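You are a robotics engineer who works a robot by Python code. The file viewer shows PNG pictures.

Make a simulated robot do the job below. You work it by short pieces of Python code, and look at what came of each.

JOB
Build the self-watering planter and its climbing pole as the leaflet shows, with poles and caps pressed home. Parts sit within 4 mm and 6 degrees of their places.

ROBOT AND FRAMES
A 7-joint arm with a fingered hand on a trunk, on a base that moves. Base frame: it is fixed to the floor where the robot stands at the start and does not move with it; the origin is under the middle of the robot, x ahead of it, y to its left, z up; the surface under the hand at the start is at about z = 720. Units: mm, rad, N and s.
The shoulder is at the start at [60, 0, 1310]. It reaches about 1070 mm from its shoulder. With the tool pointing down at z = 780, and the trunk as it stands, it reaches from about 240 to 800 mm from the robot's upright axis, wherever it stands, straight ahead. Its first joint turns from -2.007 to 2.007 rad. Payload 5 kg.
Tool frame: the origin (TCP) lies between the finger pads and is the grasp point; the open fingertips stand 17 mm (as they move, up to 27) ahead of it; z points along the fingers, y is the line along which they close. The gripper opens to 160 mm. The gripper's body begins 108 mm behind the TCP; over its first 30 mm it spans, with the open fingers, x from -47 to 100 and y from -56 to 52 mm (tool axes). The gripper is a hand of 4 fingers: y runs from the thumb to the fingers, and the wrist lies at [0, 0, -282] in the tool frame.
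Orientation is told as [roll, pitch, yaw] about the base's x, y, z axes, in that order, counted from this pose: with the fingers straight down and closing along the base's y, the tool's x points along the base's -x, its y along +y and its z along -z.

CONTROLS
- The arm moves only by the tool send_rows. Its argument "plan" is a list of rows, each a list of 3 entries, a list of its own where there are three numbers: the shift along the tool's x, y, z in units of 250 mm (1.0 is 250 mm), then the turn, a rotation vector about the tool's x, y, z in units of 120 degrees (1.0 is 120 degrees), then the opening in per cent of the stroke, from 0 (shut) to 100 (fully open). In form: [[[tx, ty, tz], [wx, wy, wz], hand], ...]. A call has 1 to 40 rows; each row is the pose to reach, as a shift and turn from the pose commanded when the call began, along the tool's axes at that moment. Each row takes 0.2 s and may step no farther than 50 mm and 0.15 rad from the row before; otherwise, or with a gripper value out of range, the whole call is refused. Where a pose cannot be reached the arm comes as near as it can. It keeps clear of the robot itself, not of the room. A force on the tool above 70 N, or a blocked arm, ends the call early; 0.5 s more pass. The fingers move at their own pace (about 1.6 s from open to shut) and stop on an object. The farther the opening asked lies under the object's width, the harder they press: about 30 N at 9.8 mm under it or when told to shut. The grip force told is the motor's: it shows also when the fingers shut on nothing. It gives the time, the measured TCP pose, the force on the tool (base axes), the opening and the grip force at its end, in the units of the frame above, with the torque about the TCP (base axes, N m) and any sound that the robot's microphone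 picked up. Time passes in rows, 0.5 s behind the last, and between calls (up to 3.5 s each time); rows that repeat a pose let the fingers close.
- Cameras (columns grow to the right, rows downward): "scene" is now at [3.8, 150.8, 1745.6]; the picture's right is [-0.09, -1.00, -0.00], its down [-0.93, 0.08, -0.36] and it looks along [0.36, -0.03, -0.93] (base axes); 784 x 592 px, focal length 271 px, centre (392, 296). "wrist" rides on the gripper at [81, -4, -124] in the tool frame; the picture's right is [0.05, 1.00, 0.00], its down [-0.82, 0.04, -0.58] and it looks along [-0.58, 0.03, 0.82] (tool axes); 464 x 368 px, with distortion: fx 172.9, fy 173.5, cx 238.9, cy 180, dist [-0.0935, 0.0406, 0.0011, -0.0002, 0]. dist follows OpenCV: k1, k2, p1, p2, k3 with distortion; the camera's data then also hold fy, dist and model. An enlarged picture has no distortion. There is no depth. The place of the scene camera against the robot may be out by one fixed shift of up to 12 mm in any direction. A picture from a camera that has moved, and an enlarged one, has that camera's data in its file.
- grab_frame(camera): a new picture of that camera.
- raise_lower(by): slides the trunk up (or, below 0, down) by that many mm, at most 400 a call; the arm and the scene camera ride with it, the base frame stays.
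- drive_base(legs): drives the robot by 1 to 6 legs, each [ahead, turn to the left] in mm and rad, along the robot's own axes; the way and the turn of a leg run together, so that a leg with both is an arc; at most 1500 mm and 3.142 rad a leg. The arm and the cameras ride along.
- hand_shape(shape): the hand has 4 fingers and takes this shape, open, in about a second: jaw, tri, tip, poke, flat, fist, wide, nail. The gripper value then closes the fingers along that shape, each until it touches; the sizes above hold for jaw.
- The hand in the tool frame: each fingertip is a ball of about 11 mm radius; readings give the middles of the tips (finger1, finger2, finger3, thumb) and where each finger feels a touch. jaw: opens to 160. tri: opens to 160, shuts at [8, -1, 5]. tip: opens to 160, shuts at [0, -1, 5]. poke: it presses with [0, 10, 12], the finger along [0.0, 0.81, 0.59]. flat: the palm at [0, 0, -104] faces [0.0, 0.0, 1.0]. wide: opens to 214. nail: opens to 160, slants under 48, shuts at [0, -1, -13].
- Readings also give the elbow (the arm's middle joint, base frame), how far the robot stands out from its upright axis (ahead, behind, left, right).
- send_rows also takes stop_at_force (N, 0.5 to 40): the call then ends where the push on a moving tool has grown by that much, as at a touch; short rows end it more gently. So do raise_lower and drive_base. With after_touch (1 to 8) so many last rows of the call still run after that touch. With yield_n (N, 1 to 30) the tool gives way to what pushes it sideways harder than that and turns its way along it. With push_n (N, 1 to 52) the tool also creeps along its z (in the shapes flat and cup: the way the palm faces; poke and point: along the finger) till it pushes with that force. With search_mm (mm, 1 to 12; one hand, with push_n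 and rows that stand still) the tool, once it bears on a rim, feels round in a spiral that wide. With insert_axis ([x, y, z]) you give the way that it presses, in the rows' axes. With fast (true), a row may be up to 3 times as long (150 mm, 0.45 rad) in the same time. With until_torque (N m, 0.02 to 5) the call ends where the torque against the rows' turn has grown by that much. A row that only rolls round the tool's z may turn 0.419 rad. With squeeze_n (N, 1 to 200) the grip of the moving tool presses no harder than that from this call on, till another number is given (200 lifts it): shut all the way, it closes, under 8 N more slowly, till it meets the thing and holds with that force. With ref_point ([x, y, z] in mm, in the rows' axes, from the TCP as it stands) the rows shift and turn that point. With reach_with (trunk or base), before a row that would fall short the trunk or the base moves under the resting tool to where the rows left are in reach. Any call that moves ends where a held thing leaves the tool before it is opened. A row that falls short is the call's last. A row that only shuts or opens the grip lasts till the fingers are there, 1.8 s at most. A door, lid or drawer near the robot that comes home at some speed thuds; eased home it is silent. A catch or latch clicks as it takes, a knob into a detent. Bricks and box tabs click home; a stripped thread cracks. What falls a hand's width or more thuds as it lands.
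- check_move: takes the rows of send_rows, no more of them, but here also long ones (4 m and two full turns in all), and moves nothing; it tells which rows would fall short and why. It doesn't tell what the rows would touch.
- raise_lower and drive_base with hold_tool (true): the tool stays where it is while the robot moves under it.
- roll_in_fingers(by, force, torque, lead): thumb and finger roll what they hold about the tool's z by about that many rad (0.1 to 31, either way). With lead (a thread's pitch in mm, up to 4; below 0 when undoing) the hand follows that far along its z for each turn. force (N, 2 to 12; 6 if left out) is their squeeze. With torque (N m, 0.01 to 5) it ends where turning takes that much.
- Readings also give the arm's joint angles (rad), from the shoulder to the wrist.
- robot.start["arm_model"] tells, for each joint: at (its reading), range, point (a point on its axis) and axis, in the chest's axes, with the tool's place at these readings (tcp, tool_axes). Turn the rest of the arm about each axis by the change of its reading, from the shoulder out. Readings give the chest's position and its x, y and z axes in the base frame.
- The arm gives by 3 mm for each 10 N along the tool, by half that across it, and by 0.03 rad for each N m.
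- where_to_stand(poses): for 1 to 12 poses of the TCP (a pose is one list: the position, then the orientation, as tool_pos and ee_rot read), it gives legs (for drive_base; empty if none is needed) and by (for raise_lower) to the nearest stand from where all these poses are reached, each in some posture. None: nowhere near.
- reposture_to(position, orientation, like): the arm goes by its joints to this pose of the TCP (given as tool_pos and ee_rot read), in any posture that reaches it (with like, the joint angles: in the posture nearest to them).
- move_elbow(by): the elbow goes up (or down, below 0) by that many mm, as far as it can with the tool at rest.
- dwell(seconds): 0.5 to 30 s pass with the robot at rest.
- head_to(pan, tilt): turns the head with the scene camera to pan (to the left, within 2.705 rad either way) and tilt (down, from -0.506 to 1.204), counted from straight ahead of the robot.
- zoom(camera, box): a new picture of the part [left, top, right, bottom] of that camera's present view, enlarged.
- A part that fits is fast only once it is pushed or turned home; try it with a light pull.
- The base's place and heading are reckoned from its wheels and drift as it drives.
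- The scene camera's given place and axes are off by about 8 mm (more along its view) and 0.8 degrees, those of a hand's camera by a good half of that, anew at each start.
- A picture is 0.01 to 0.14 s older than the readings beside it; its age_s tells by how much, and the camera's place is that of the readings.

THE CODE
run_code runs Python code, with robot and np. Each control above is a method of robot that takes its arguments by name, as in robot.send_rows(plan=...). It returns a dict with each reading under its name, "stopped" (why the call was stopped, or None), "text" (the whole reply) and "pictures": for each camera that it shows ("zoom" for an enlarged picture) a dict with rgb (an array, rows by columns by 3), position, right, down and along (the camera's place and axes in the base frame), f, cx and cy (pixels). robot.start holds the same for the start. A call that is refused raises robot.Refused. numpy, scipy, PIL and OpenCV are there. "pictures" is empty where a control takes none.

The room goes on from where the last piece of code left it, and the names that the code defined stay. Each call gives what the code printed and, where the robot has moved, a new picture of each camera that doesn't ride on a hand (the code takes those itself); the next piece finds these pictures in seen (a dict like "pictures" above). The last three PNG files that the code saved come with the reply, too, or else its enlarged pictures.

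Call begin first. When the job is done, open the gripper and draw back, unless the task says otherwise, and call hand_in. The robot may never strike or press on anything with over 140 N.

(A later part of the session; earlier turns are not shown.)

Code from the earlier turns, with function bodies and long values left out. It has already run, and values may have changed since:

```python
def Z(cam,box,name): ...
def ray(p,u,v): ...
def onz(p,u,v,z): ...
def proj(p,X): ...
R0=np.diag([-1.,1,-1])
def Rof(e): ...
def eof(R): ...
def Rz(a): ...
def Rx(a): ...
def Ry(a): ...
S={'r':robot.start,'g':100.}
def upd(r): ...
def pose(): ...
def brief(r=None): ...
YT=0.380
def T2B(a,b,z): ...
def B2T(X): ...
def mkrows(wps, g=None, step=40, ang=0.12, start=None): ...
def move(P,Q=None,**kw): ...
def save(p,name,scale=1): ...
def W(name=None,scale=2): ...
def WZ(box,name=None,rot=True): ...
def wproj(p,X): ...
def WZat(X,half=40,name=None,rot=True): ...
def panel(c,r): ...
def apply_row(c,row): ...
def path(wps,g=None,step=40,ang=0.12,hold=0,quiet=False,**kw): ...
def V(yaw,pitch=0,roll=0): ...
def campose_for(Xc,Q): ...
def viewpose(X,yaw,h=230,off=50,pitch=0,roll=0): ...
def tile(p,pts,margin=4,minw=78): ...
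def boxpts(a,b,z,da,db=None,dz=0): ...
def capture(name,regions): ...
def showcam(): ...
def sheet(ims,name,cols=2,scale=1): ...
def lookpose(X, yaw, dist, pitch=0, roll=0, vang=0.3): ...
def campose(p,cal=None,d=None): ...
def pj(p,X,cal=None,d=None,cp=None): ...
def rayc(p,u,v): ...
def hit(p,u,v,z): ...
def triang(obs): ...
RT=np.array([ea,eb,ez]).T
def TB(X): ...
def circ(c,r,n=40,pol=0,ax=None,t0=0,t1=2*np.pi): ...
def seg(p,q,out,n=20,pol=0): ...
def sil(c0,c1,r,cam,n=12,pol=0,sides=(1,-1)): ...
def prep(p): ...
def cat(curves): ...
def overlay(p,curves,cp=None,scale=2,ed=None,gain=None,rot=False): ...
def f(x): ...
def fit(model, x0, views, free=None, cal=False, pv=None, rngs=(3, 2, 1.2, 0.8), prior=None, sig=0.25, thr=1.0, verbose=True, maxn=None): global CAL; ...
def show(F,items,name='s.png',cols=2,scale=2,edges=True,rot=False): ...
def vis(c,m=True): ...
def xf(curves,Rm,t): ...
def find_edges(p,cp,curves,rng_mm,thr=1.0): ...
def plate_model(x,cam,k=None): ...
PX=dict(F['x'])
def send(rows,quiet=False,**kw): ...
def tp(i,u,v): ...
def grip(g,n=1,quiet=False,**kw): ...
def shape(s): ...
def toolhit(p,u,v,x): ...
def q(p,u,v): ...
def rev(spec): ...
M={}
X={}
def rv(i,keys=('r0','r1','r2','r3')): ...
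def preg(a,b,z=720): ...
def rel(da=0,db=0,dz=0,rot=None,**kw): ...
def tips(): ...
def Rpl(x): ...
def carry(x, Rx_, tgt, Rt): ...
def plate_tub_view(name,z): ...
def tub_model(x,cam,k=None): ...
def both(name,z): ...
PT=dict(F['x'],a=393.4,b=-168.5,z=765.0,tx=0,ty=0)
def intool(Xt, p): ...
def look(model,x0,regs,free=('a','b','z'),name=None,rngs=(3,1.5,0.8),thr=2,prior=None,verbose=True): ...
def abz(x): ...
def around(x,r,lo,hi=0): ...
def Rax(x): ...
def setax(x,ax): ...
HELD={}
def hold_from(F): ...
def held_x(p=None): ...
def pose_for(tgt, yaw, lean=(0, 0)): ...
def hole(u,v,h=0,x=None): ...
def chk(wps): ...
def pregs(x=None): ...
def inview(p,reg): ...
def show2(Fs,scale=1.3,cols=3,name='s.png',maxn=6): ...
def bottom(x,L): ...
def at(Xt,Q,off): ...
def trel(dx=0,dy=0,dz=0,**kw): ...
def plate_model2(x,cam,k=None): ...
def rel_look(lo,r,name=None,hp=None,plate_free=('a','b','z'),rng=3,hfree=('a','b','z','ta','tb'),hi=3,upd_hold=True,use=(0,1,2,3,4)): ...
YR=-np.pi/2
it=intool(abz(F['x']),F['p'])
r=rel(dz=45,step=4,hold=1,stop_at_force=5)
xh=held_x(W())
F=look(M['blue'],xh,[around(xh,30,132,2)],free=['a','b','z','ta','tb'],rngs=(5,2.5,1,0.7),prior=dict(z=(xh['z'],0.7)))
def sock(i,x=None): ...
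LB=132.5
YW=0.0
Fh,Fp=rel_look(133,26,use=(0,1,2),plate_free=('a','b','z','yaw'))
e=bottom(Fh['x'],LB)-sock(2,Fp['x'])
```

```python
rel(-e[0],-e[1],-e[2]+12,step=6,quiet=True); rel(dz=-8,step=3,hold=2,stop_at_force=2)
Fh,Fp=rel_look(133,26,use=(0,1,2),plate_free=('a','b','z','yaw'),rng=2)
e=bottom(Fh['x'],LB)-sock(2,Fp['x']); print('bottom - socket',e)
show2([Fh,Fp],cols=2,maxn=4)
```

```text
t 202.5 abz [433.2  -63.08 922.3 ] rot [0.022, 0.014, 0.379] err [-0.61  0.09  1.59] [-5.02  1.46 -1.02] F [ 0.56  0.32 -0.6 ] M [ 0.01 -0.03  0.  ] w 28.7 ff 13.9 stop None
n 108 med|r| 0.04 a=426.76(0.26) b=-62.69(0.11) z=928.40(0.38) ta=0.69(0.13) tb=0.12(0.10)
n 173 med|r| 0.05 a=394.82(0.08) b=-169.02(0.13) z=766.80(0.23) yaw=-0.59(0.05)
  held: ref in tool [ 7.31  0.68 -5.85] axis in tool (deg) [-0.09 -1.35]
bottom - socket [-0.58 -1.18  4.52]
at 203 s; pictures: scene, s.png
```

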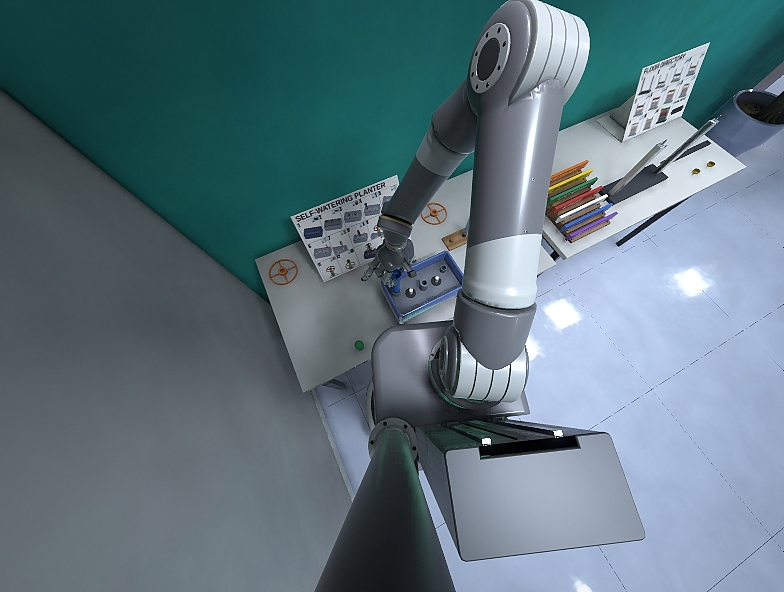

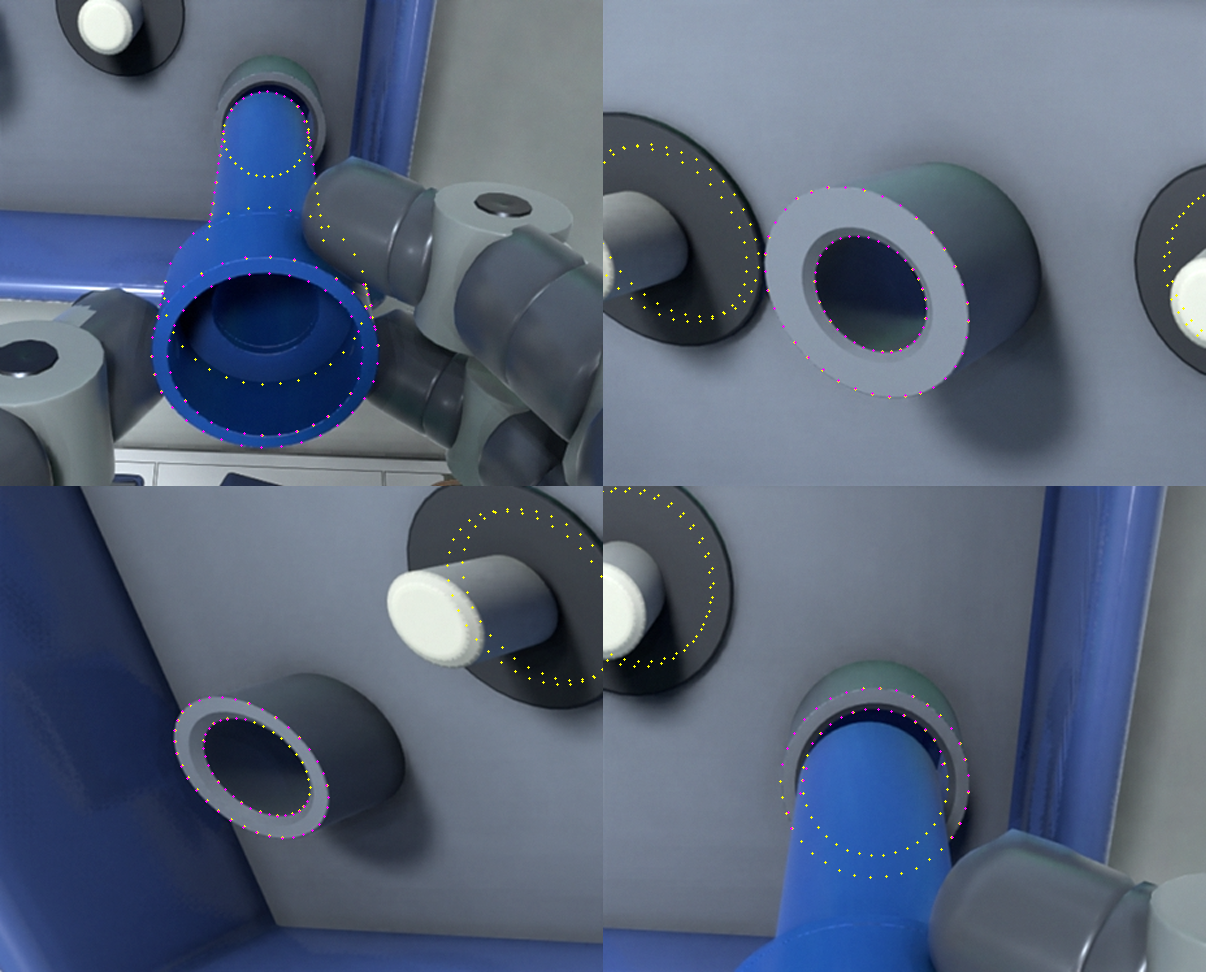

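```python
def pivot(Xt,da=0,db=0,dz=0,ta=0,tb=0,**kw):
    # turn about point Xt (table coords) so that the top leans by ta,tb degrees, and shift
    P,Q=S['cmd']; dR=RT@Ry(np.radians(ta))@Rx(-np.radians(tb))@RT.T; X0=TB(Xt)
    return move(X0+dR@(P-X0)+T2B(da,db,dz),dR@Q,**kw)
pivot(bottom(Fh['x'],LB),0.6,0.9,-1.5,ta=-0.45,hold=2)
Fh,Fp=rel_look(133,26,use=(0,1,2),plate_free=('a','b','z','yaw'),rng=2)
e=bottom(Fh['x'],LB)-sock(2,Fp['x']); print('bottom - socket',e)
if np.hypot(*e[:2])<1.3:
    rel(-e[0]*0.5,-e[1]*0.5,-e[2]-12,step=1.5,hold=2,stop_at_force=3); print(S['r'].get('mean force')); tips()
    Fh,Fp=rel_look(133,26,use=(0,1,2),plate_free=('a','b','z','yaw'),rng=2,upd_hold=False)
    print('top - socket',abz(Fh['x'])-sock(2,Fp['x']))
show2([Fh,Fp],cols=2,maxn=4)
```

```text
t 203.2 abz [432.78 -62.81 919.8 ] rot [0.025, 0.004, 0.378] err [-0.53 -0.55  0.21] [-0.44  0.29 -1.86] F [ 1.28  0.24 -0.8 ] M [0.01 0.03 0.  ] w 28.7 ff 14.1 stop None
n 107 med|r| 0.04 a=425.78(0.26) b=-61.86(0.11) z=924.63(0.39) ta=0.06(0.13) tb=-0.02(0.10)
n 170 med|r| 0.05 a=394.40(0.09) b=-169.11(0.13) z=765.13(0.23) yaw=-0.64(0.05)
  held: ref in tool [ 7.33  0.69 -5.87] axis in tool (deg) [-0.1  -1.37]
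bottom - socket [0.23 0.09 2.4 ]
t 205.8 abz [432.76 -63.12 905.3 ] rot [0.025, 0.004, 0.378] err [-0.33 -0.71  0.07] [-0.35  0.23 -1.49] F [ 0.63 -1.11 -0.6 ] M [-0.03  0.01 -0.01] w 28.7 ff 13.8 stop None
[-0.23, 0.11, -0.2]
  tips [[29.5, 16.2, 5.8], [-0.1, 27.5, 5.9], [-29.9, 103.0, 2.6], [0.0, -29.9, 3.9]] touch [[24.4, 9.8, 6.7], [1.9, 20.7, 6.0], None, [3.7, -19.4, 4.5]]
n 105 med|r| 0.08 a=425.40(0.26) b=-64.26(0.11) z=911.66(0.38) ta=0.21(0.17) tb=-0.79(0.12)
n 164 med|r| 0.09 a=394.11(0.10) b=-170.45(0.16) z=766.63(0.26) yaw=-0.54(0.06)
top - socket [  0.47  -1.07 120.43]
at 206 s; pictures: scene, s.png
```

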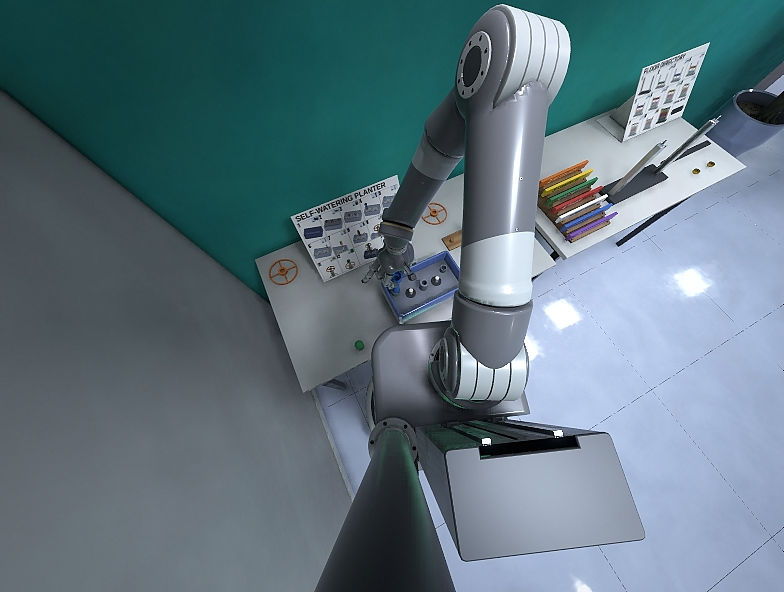

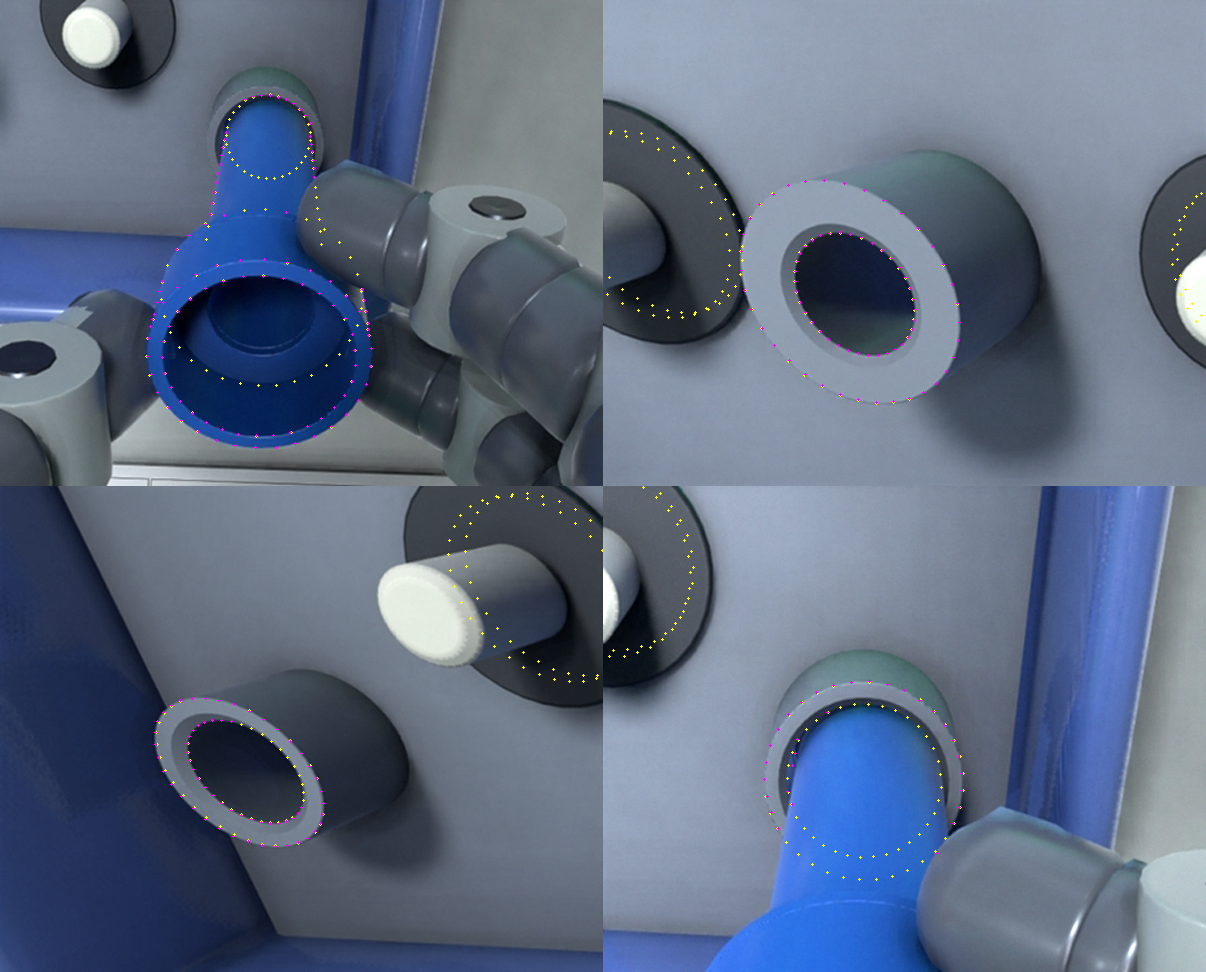

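```python
rel(-0.3,0.8,-3,quiet=True,stop_at_force=4)
r=rel(0,0,-58,step=2,hold=2,stop_at_force=4); tips()
M['bluetop']=rev(lambda x:[('r',0,x['R'],'all'),('r',0,x['Ri'],'all'),('c',-x['H']+2,-2,x['R'],5),('r',-x['H'],x['R'],'near'),('c',-x.get('Lv',70),-x['H']-28,x['r'])])
HELD['model']=M['bluetop']
Fh,Fp=rel_look(90,26,use=(0,1,2),plate_free=('a','b','z','yaw'),rng=2)
print('top - socket',abz(Fh['x'])-sock(2,Fp['x']))
show2([Fh,Fp],cols=2,maxn=2)
```

```text
t 211.7 abz [432.11 -62.32 859.1 ] rot [0.023, 0.004, 0.378] err [-0.36 -0.44 15.01] [-1.71 -0.44 -0.95] F [-0.54 -1.08  1.8 ] M [-0.08  0.02  0.04] w 29.1 ff 14.1 stop stopped in row 24: the force on the tool changed by as much as was asked; the commanded pose now lies on the row's line, as far along as the tool got
   >> stopped in row 24: the force on the tool changed by as much as was asked; the commanded pose now lies on the row's line, as far along as the tool got
  tips [[29.3, 16.1, 5.4], [-0.1, 27.0, 5.8], [-29.9, 103.0, 2.6], [0.0, -29.9, 3.9]] touch [[25.1, 9.9, 4.5], [2.0, 20.2, 5.4], None, [2.7, -19.5, 4.5]]
n 87 med|r| 0.04 a=425.43(0.29) b=-61.10(0.11) z=864.95(0.45) ta=0.61(0.72) tb=-0.45(0.27)
n 148 med|r| 0.06 a=393.98(0.10) b=-167.97(0.17) z=765.84(0.22) yaw=-0.55(0.06)
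  held: ref in tool [ 7.16 -0.15 -5.97] axis in tool (deg) [ 0.49 -0.8 ]
top - socket [ 0.61 -0.38 74.52]
at 212 s; pictures: scene, s.png
```

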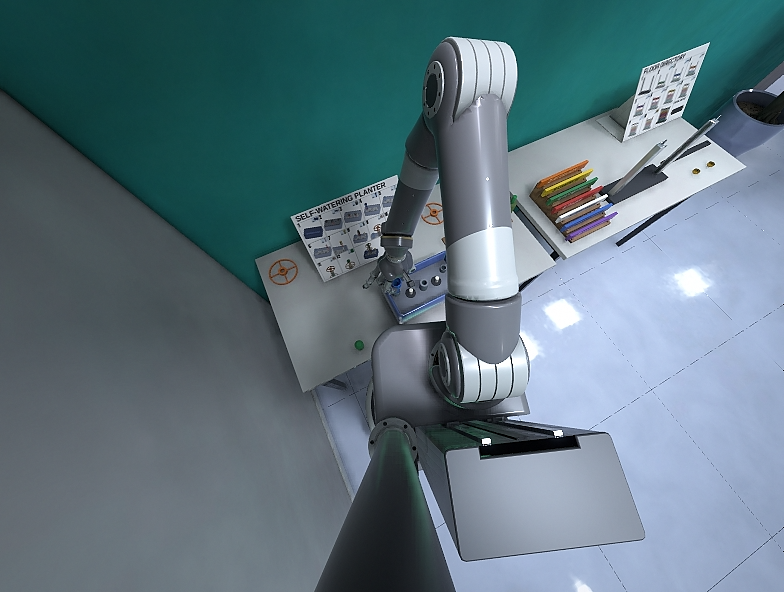

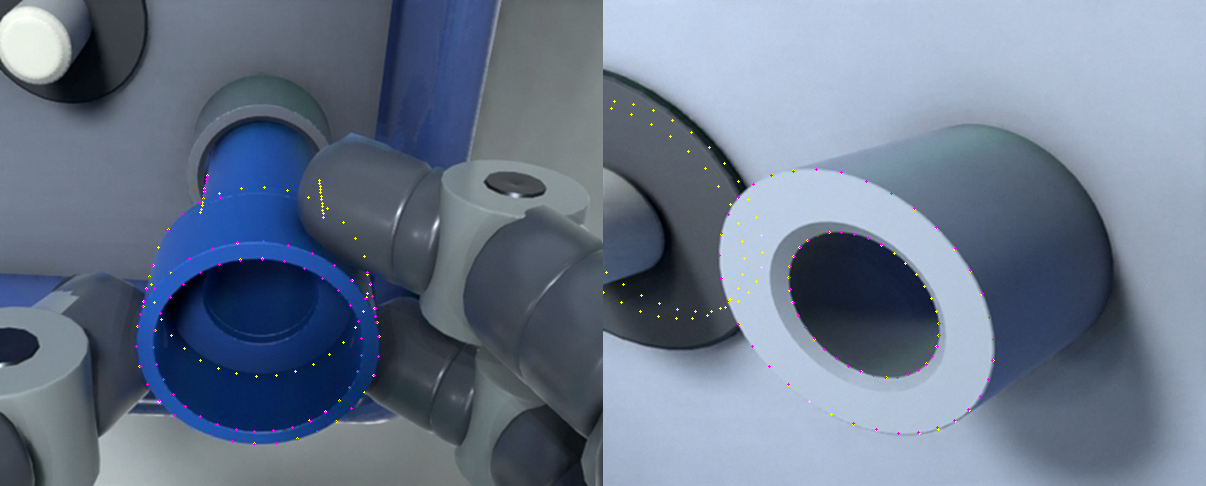

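```python
z0=pose()[0][2]
rel(dz=-2.5,step=1,hold=3); print(S['r'].get('mean force'))
Fh,Fp=rel_look(90,26,use=(0,1,2),plate_free=('a','b','z','yaw'),rng=2); print('top - socket',abz(Fh['x'])-sock(2,Fp['x']))
rel(dz=2.2,hold=1,quiet=True)
if abs((abz(Fh['x'])-sock(2,Fp['x']))[2]-74.5)<1.2:
    grip(42,2); tips(); rel(dz=40,step=10,stop_at_force=4,quiet=True); rel(dz=60,step=25)
    p=W(); xb=dict(Fh['x']); F=look(M['bluetop'],xb,[around(xb,26,90,3)],free=['a','b','z','ta','tb'],prior=dict(z=(864.3,1))); show2([F],cols=1,scale=1.6)
```

```text
t 213.3 abz [431.9  -62.03 858.6 ] rot [0.023, 0.004, 0.378] err [-0.2  0.3  2. ] [0. 0. 0.] F [0.07 0.19 7.1 ] M [-0.09  0.02  0.01] w 29.1 ff 14.4 stop None
[-0.08, -0.48, 6.84]
n 90 med|r| 0.04 a=425.21(0.28) b=-60.77(0.11) z=864.77(0.45) ta=0.32(0.70) tb=-0.28(0.26)
n 148 med|r| 0.06 a=393.94(0.11) b=-167.82(0.18) z=765.88(0.22) yaw=-0.54(0.06)
  held: ref in tool [ 7.15 -0.04 -6.21] axis in tool (deg) [ 0.19 -0.95]
top - socket [ 0.45 -0.21 74.3 ]
t 215.4 abz [432.65 -60.71 858.9 ] rot [0.025, 0.004, 0.378] err [0.54 1.62 0.1 ] [ 1.86  0.74 -0.01] F [-0.63  0.04 -0.3 ] M [-0.02 -0.02 -0.01] w 67.3 ff 0.1 stop None
  tips [[30.1, 43.7, 7.0], [-0.2, 44.1, 5.9], [-30.1, 125.1, -16.1], [0.5, -46.3, 4.1]] touch None
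t 218.5 abz [432.72 -60.52 958.3 ] rot [0.025, 0.002, 0.378] err [-0.03  0.91 -0.43] [ 1.11 -0.99 -0.  ] F [-0.2  -0.24  0.1 ] M [-0.01 -0.02  0.05] w 67.4 ff 0.1 stop None
n 89 med|r| 0.06 a=423.53(0.23) b=-60.94(0.11) z=864.95(0.64) ta=-0.19(0.73) tb=0.05(0.43)
at 218 s; pictures: scene, s.png
```

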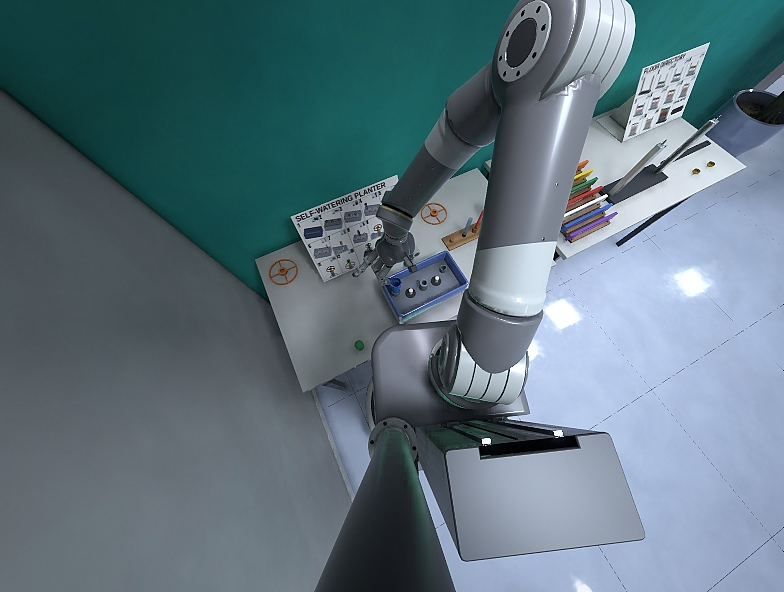

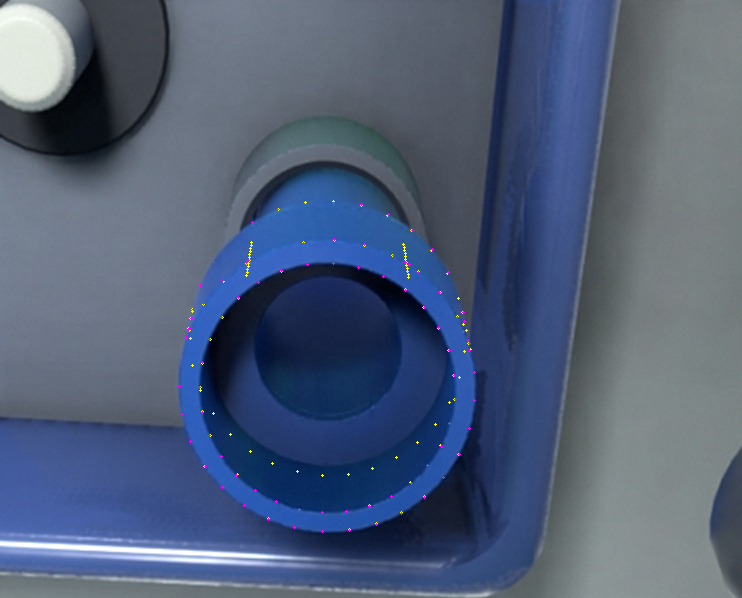

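```python
shape('tip'); grip(27,1,quiet=True)
def VR(yaw,roll=0,pitch=0): return Rz(YT+yaw)@Ry(pitch)@Rx(roll)@R0
Qg=VR(YR,0.035)
xc=dict(X['clear'],a=540,b=-464.5,ta=0,tb=0)
path([(T2B(470,-300,965),V(-0.8)),at(abz(xc),Qg,[0,0,100]),at(abz(xc),Qg,[0,0,35])],step=35,hold=1); print(S['r']['joint angles'])
F=look(M['clear'],xc,[around(xc,14,120,2)],free=['a','b','z'],rngs=(4,2,1,0.7),prior=dict(z=(850,1)))
it=intool(abz(F['x']),F['p']); print('in tool',it)
show2([F],cols=1,scale=2)
```

```text
t 226.2 abz [ 538.49 -464.58  884.3 ] rot [0.033, -0.002, -1.186] err [-0.28 -0.08 -0.55] [-2.6   1.11  4.79] F [0.13 0.06 0.6 ] M [ 0.03 -0.   -0.01] w 44.1 ff 0.0 stop None
[0.599, 1.159, 0.361, 1.325, -0.695, 0.834, -0.688]
n 70 med|r| 0.04 a=539.24(0.09) b=-464.62(0.33) z=849.53(0.69)
in tool [ 0.45 -0.61 34.84]
at 226 s; pictures: scene, s.png
```

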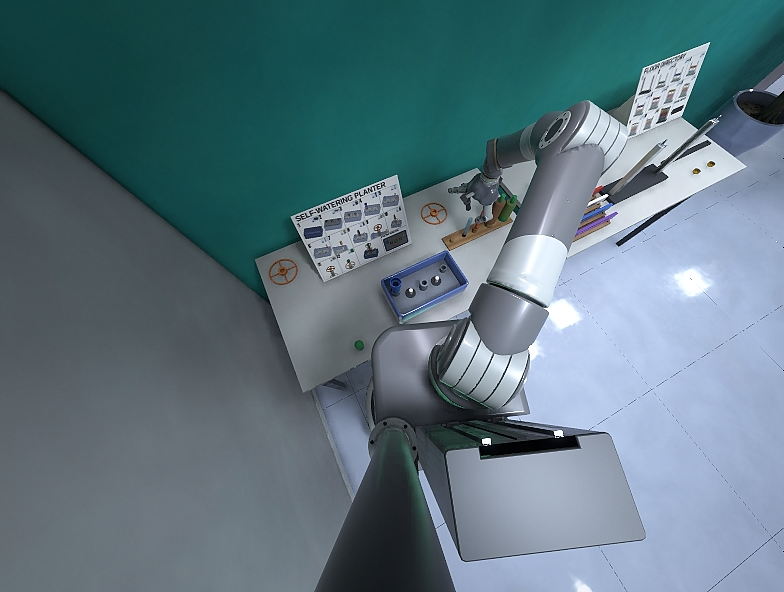

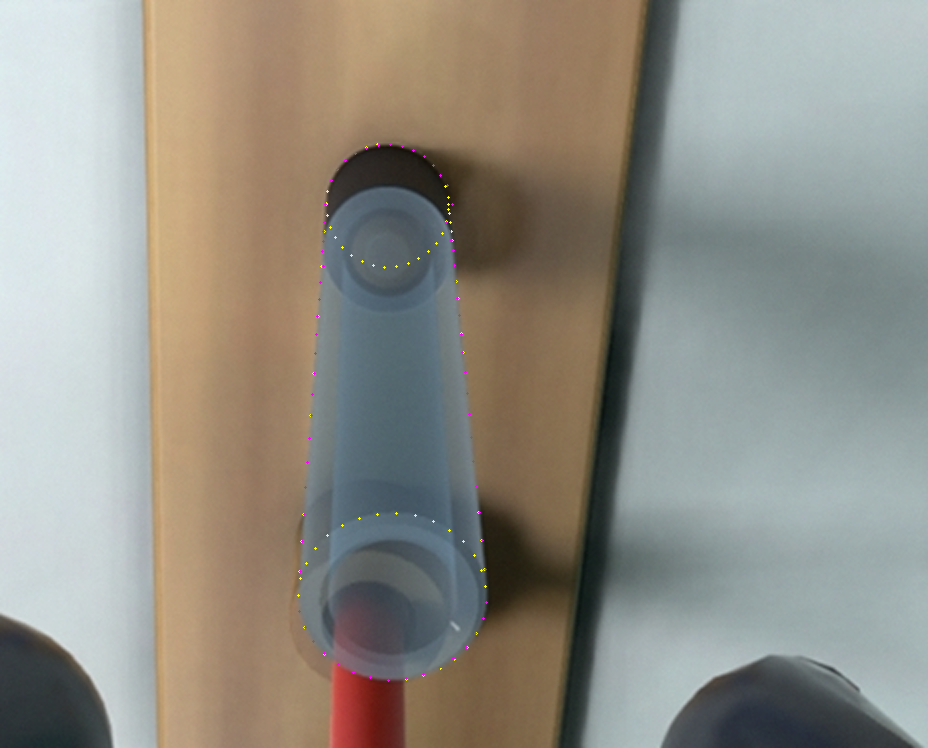

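```python
trel(it[0],it[1]+0.5,it[2]+5,step=6,hold=1,stop_at_force=3)
xc=F['x']; F=look(M['clear'],xc,[around(xc,20,120,2)],free=['a','b','z'],rngs=(3,2,1,0.7),prior=dict(z=(850,1)))
it=intool(abz(F['x']),F['p']); print('in tool',it)
if abs(it[0])>0.7 or abs(it[1]+0.5)>1.0:
    trel(it[0],it[1]+0.5,0,hold=2)
    F=look(M['clear'],xc,[around(xc,20,120,2)],free=['a','b','z'],rngs=(3,2,1,0.7),prior=dict(z=(850,1)))
    it=intool(abz(F['x']),F['p']); print('in tool',it)
AX=['a','b','z','ta','tb']
if abs(it[0])<1.2:
    grip(0,8,squeeze_n=8); tips()
    F=look(M['clear'],F['x'],[around(xc,20,120,2)],free=AX,rngs=(4,2,1,0.7),prior=dict(z=(F['x']['z'],0.7))); hold_from(F)
show2([F],cols=1,scale=2)
```

```text
t 228.1 abz [ 541.44 -464.47  845.  ] rot [0.033, -0.001, -1.186] err [ 1.46 -0.38  0.08] [-1.15  1.26  3.84] F [-0.63 -0.5  -0.5 ] M [-0.02  0.02 -0.01] w 44.1 ff 0.1 stop None
n 70 med|r| 0.05 a=539.20(0.09) b=-465.65(0.34) z=849.80(0.56)
in tool [-0.55 -1.91 -4.4 ]
t 228.8 abz [ 540.18 -464.93  845.5 ] rot [0.033, -0.001, -1.186] err [ 1.32 -0.22  0.61] [-0.92  1.01  3.07] F [-0.3   0.87  0.  ] M [ 0.   -0.04  0.  ] w 44.1 ff 0.1 stop None
n 70 med|r| 0.05 a=539.75(0.09) b=-464.88(0.37) z=848.83(0.62)
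in tool [ 0.2  -0.63 -4.95]
t 232.0 abz [ 540.18 -464.93  845.4 ] rot [0.033, -0.001, -1.186] err [ 1.05 -0.18  0.39] [-0.74  0.81  2.46] F [-0.39 -0.71  0.3 ] M [-0.02 -0.02  0.01] w 13.2 ff 7.7 stop None
  tips [[30.1, 96.2, 4.0], [-0.1, 14.6, 5.7], [-30.2, 95.4, 3.6], [0.1, -20.6, 3.7]] touch [None, [-1.6, 6.6, 6.4], None, [-0.1, -11.6, 4.0]]
n 68 med|r| 0.06 a=539.04(0.19) b=-465.26(0.61) z=848.92(0.66) ta=0.16(0.14) tb=0.07(0.25)
  held: ref in tool [-0.13 -1.43 -5.06] axis in tool (deg) [-0.02 -2.13]
at 232 s; pictures: scene, s.png
```

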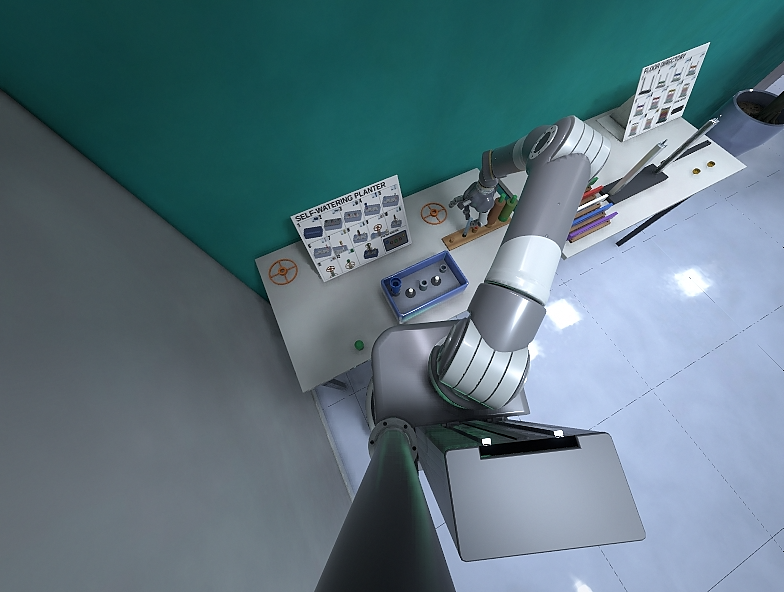

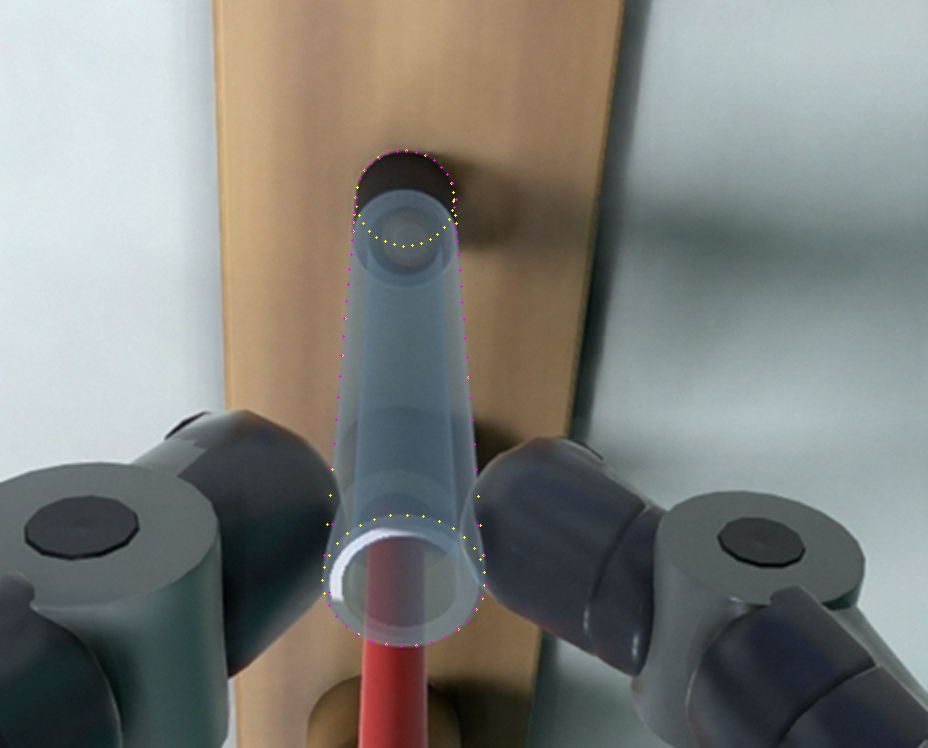

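```python
r=rel(dz=40,step=4,hold=1,stop_at_force=3); tips()
assert not r['stopped']
rel(dz=95,step=20,hold=1)
xh=held_x(W()); F=look(M['clear'],xh,[around(xh,22,120,2)],free=AX,rngs=(5,2.5,1,0.7),prior=dict(z=(xh['z'],0.5))); hold_from(F); tips()
LC=119.3; YW=0.0
path([pose_for([470,-380,985],-0.8),pose_for(sock(1)+[0,0,LC+70],YW)],step=30,ang=0.1,quiet=True)
move(*pose_for(sock(1)+[0,0,LC+20],YW),step=15,hold=2); print(S['r']['joint angles']); tips()
PT['hide']=(0,1,2,3,4,5,10,11)
Fh,Fp=rel_look(120,16,use=(0,1),plate_free=('a','b','z','yaw'),rng=4)
e=bottom(Fh['x'],LC)-sock(1,Fp['x']); print('bottom - socket',e)
show2([Fh,Fp],cols=3,maxn=3)
```

```text
t 234.4 abz [ 540.37 -463.93  885.5 ] rot [0.035, -0.002, -1.186] err [1.03 0.86 0.41] [-0.77 -1.58  1.97] F [-0.95  0.06  0.  ] M [-0.01  0.02 -0.02] w 13.2 ff 8.5 stop None
  tips [[30.1, 96.2, 4.0], [-0.1, 14.6, 5.7], [-30.6, 94.0, 4.2], [0.1, -20.6, 3.7]] touch [None, [-1.0, 6.2, 6.1], None, [0.1, -10.7, 4.7]]
t 235.9 abz [ 539.83 -464.47  980.  ] rot [0.034, -0.001, -1.186] err [ 0.28  0.15 -0.17] [-0.06  0.04  1.57] F [1.21 0.06 0.4 ] M [0. 0. 0.] w 13.2 ff 7.8 stop None
n 69 med|r| 0.04 a=539.80(0.20) b=-465.15(0.50) z=983.91(0.48) ta=0.67(0.15) tb=0.10(0.23)
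  held: ref in tool [-0.13 -1.25 -5.05] axis in tool (deg) [ 0.01 -2.69]
  tips [[30.1, 96.2, 4.0], [-0.1, 14.6, 5.7], [-30.6, 94.0, 4.2], [0.1, -20.6, 3.7]] touch [None, [-1.0, 6.7, 6.0], None, [-0.1, -11.7, 4.4]]
t 241.2 abz [ 421.3  -275.41  922.9 ] rot [0.051, -0.001, 0.376] err [-0.45  0.38 -1.01] [ 4.05  0.75 -3.99] F [-0.13 -0.59 -0.3 ] M [ 0.01  0.02 -0.02] w 13.1 ff 8.8 stop None
[0.763, 0.867, 0.581, 2.072, -1.061, 0.588, -1.599]
  tips [[30.1, 96.2, 4.0], [-0.1, 14.6, 5.7], [-30.6, 94.0, 4.2], [0.1, -20.6, 3.7]] touch [None, [-0.5, 7.2, 6.1], None, [-0.8, -11.4, 3.7]]
n 62 med|r| 0.12 a=418.27(0.66) b=-278.02(0.25) z=927.75(0.67) ta=-1.45(0.28) tb=-0.25(0.18)
n 122 med|r| 0.03 a=393.08(0.14) b=-169.49(0.12) z=765.15(0.32) yaw=-0.55(0.09)
  held: ref in tool [ 2.62 -1.44 -4.84] axis in tool (deg) [-1.47 -2.73]
bottom - socket [-0.61 -0.07 18.73]
at 241 s; pictures: scene, s.png
```

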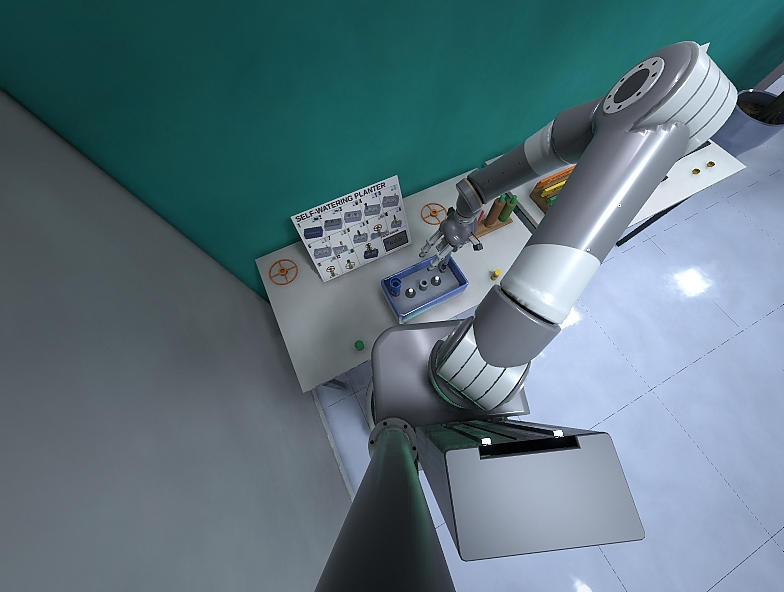

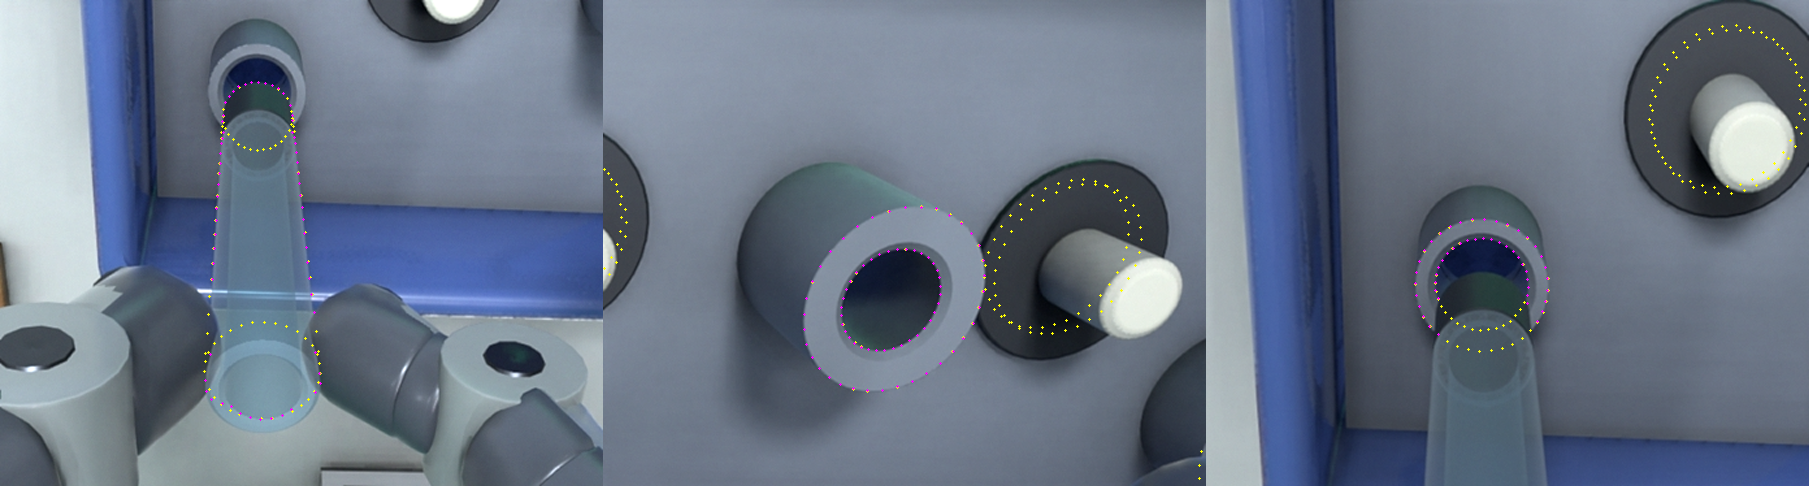

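```python
hold_from(F)
Fh,Fp=rel_look(120,16,use=(0,1),plate_free=('a','b','z','yaw'),rng=1.5)
e=bottom(Fh['x'],LC)-sock(1,Fp['x']); print('bottom - socket',e)
rel(-e[0],-e[1],-e[2]+11,step=6,quiet=True); rel(dz=-7,step=3,hold=2,stop_at_force=2)
Fh,Fp=rel_look(120,16,use=(0,1),plate_free=('a','b','z','yaw'),rng=1.5)
e=bottom(Fh['x'],LC)-sock(1,Fp['x']); print('bottom - socket',e)
show2([Fh,Fp],cols=3,maxn=3)
```

```text
held: ref in tool [-0.13 -1.25 -5.05] axis in tool (deg) [ 0.01 -2.69]
n 66 med|r| 0.03 a=421.20(0.61) b=-277.86(0.18) z=927.94(0.65) ta=0.02(0.25) tb=-0.17(0.14)
n 122 med|r| 0.03 a=393.08(0.14) b=-169.49(0.12) z=765.15(0.32) yaw=-0.55(0.09)
  held: ref in tool [-0.3  -1.26 -5.02] axis in tool (deg) [ 0.   -2.82]
bottom - socket [-0.76 -0.08 18.89]
t 243.1 abz [ 421.58 -275.53  909.  ] rot [0.05, 0.0, 0.378] err [-0.99  0.06  0.04] [ 1.36  0.86 -0.76] F [ 0.35  0.07 -0.8 ] M [-0.   -0.01  0.  ] w 12.7 ff 7.8 stop None
n 66 med|r| 0.03 a=421.88(0.61) b=-276.56(0.18) z=913.93(0.65) ta=-0.14(0.25) tb=-0.96(0.14)
n 106 med|r| 0.04 a=393.75(0.14) b=-167.99(0.14) z=765.65(0.33) yaw=-0.66(0.11)
  held: ref in tool [-0.22 -1.81 -5.03] axis in tool (deg) [-0.15 -1.98]
bottom - socket [-0.19  1.41  4.4 ]
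at 243 s; pictures: scene, s.png
```

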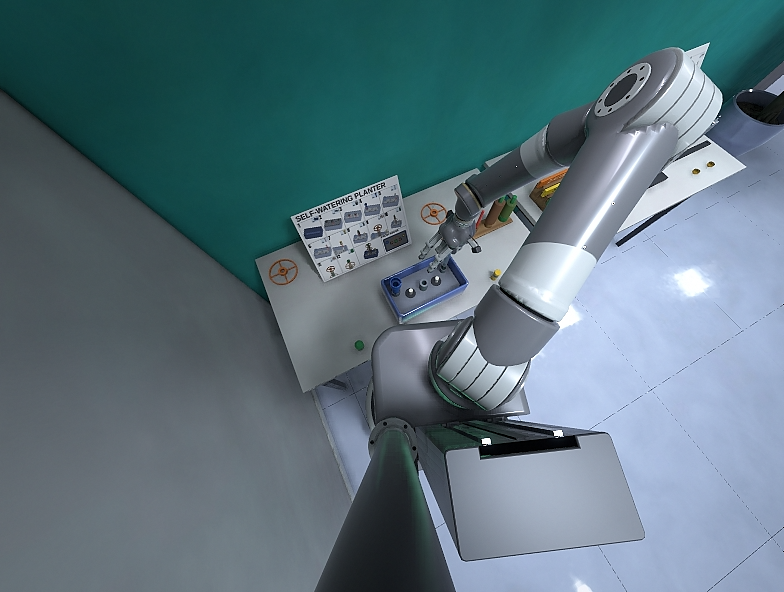

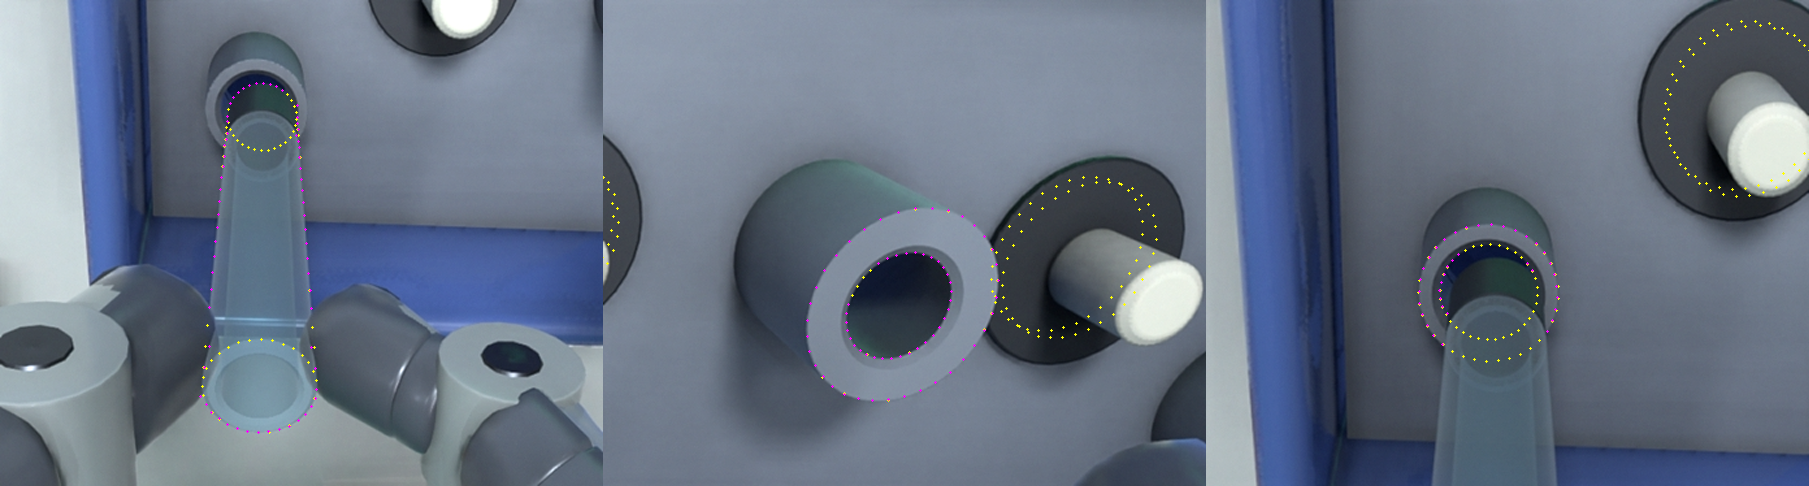

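```python
def dwell(s=0.5):
    r=upd(robot.dwell(seconds=s)); return r
es=[]
for i in range(4):
    dwell(0.5); Fh,Fp=rel_look(120,16,use=(0,1),plate_free=('a','b','z','yaw'),rng=2,upd_hold=False)
    e=bottom(Fh['x'],LC)-sock(1,Fp['x']); es.append(e); print('   ->',e,S['r']['finger_force'],S['r']['width'])
```

```text
n 67 med|r| 0.03 a=421.85(0.61) b=-276.54(0.18) z=914.00(0.65) ta=-0.13(0.25) tb=-0.96(0.14)
n 107 med|r| 0.04 a=393.73(0.14) b=-167.97(0.14) z=765.64(0.33) yaw=-0.65(0.11)
   -> [-0.24  1.42  4.48] 8.1 12.7
n 67 med|r| 0.02 a=421.97(0.61) b=-276.58(0.18) z=914.00(0.65) ta=-0.14(0.25) tb=-0.96(0.14)
n 107 med|r| 0.04 a=393.81(0.14) b=-167.97(0.14) z=765.62(0.33) yaw=-0.66(0.11)
   -> [-0.19  1.38  4.51] 7.8 12.7
n 68 med|r| 0.03 a=421.86(0.61) b=-276.54(0.18) z=913.90(0.65) ta=-0.13(0.25) tb=-0.95(0.14)
n 106 med|r| 0.04 a=393.71(0.14) b=-167.98(0.14) z=765.57(0.33) yaw=-0.66(0.11)
   -> [-0.2   1.42  4.45] 8.0 12.7
n 68 med|r| 0.03 a=421.86(0.61) b=-276.53(0.18) z=914.00(0.65) ta=-0.13(0.25) tb=-0.95(0.14)
n 106 med|r| 0.04 a=393.72(0.14) b=-167.97(0.14) z=765.64(0.33) yaw=-0.66(0.11)
   -> [-0.22  1.41  4.48] 7.9 12.7
at 245 s; pictures: scene, 560_zoom.png, 561_zoom.png, 562_zoom.png
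```

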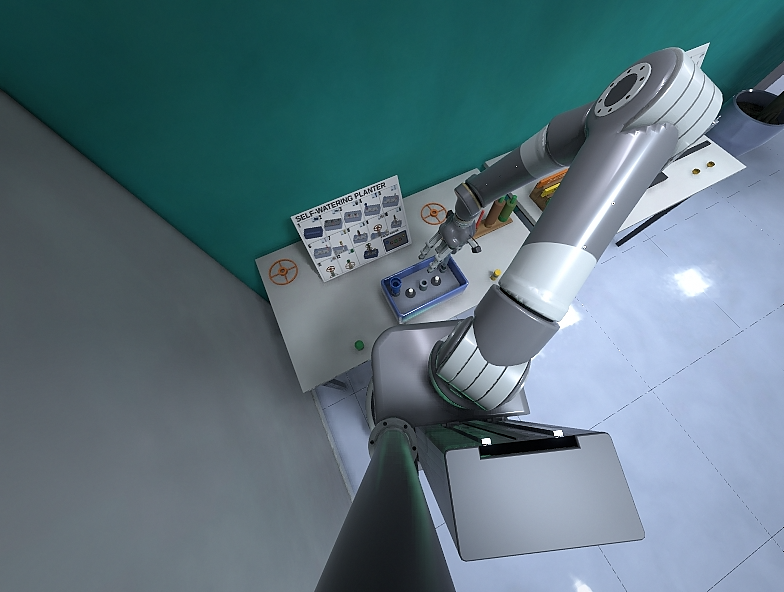

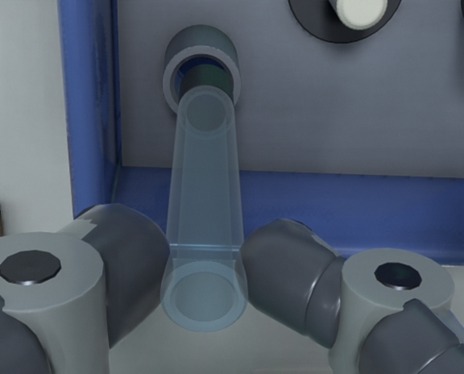

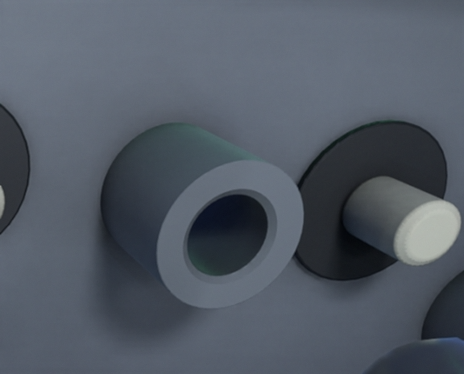

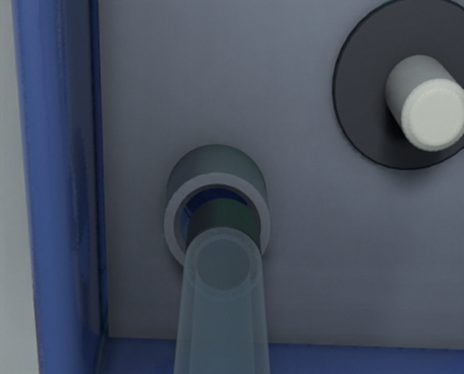

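```python
hold_from(Fh)
pivot(abz(Fh['x']),0.2,0.1,-1.5,tb=0.7,hold=2)
Fh,Fp=rel_look(120,16,use=(0,1),plate_free=('a','b','z','yaw'),rng=2)
e=bottom(Fh['x'],LC)-sock(1,Fp['x']); print('bottom - socket',e)
if np.hypot(*e[:2])<1.1:
    rel(-e[0]*0.5,-e[1]*0.5,-e[2]-12,step=1.5,hold=2,stop_at_force=2.5); print(S['r'].get('mean force')); tips()
    M['cleartop']=rev(lambda x:[('r',0,x['r'],'far'),('c',-x.get('Lv',90),-20,x['r'],16)])
    HELD['model']=M['cleartop']
    Fh,Fp=rel_look(120,16,use=(0,1),plate_free=('a','b','z','yaw'),rng=1.5,hfree=('a','b','z','tb'))
    print('top - socket',abz(Fh['x'])-sock(1,Fp['x']))
show2([Fh,Fp],cols=3,maxn=3)
```

```text
held: ref in tool [-0.21 -1.81 -5.01] axis in tool (deg) [-0.14 -1.98]
t 245.8 abz [ 423.41 -275.51  907.5 ] rot [0.031, 0.001, 0.377] err [0.85 0.03 0.05] [-5.59 -0.87 -1.61] F [-0.5   0.09  0.5 ] M [-0.01  0.   -0.03] w 12.7 ff 7.8 stop None
n 65 med|r| 0.04 a=422.50(0.62) b=-277.26(0.19) z=911.57(0.65) ta=-0.22(0.26) tb=0.22(0.16)
n 111 med|r| 0.04 a=394.36(0.14) b=-168.72(0.14) z=764.55(0.33) yaw=-0.55(0.11)
  held: ref in tool [-0.16 -1.75 -4.98] axis in tool (deg) [-0.13 -2.02]
bottom - socket [-0.23 -1.07  3.12]
t 248.6 abz [ 423.51 -275.54  892.3 ] rot [0.031, 0.001, 0.377] err [ 0.65 -0.55 -0.04] [-4.47 -0.7  -1.29] F [0.54 0.   0.8 ] M [ 0.    0.   -0.03] w 12.7 ff 7.9 stop None
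[-0.1, -0.13, -0.25]
  tips [[30.0, 93.8, 4.4], [-0.1, 14.6, 5.7], [-30.6, 94.0, 4.2], [0.1, -20.6, 3.7]] touch [None, [-0.9, 7.4, 5.9], None, [-1.0, -11.1, 3.0]]
n 48 med|r| 0.03 a=424.16(0.55) b=-278.27(0.22) z=897.26(0.63) tb=-0.04(0.23)
n 115 med|r| 0.04 a=394.85(0.14) b=-169.48(0.13) z=765.19(0.30) yaw=-0.62(0.10)
  held: ref in tool [-0.2  -1.82 -5.02] axis in tool (deg) [-0.13 -1.73]
top - socket [  0.61  -0.82 107.47]
at 249 s; pictures: scene, s.png
```

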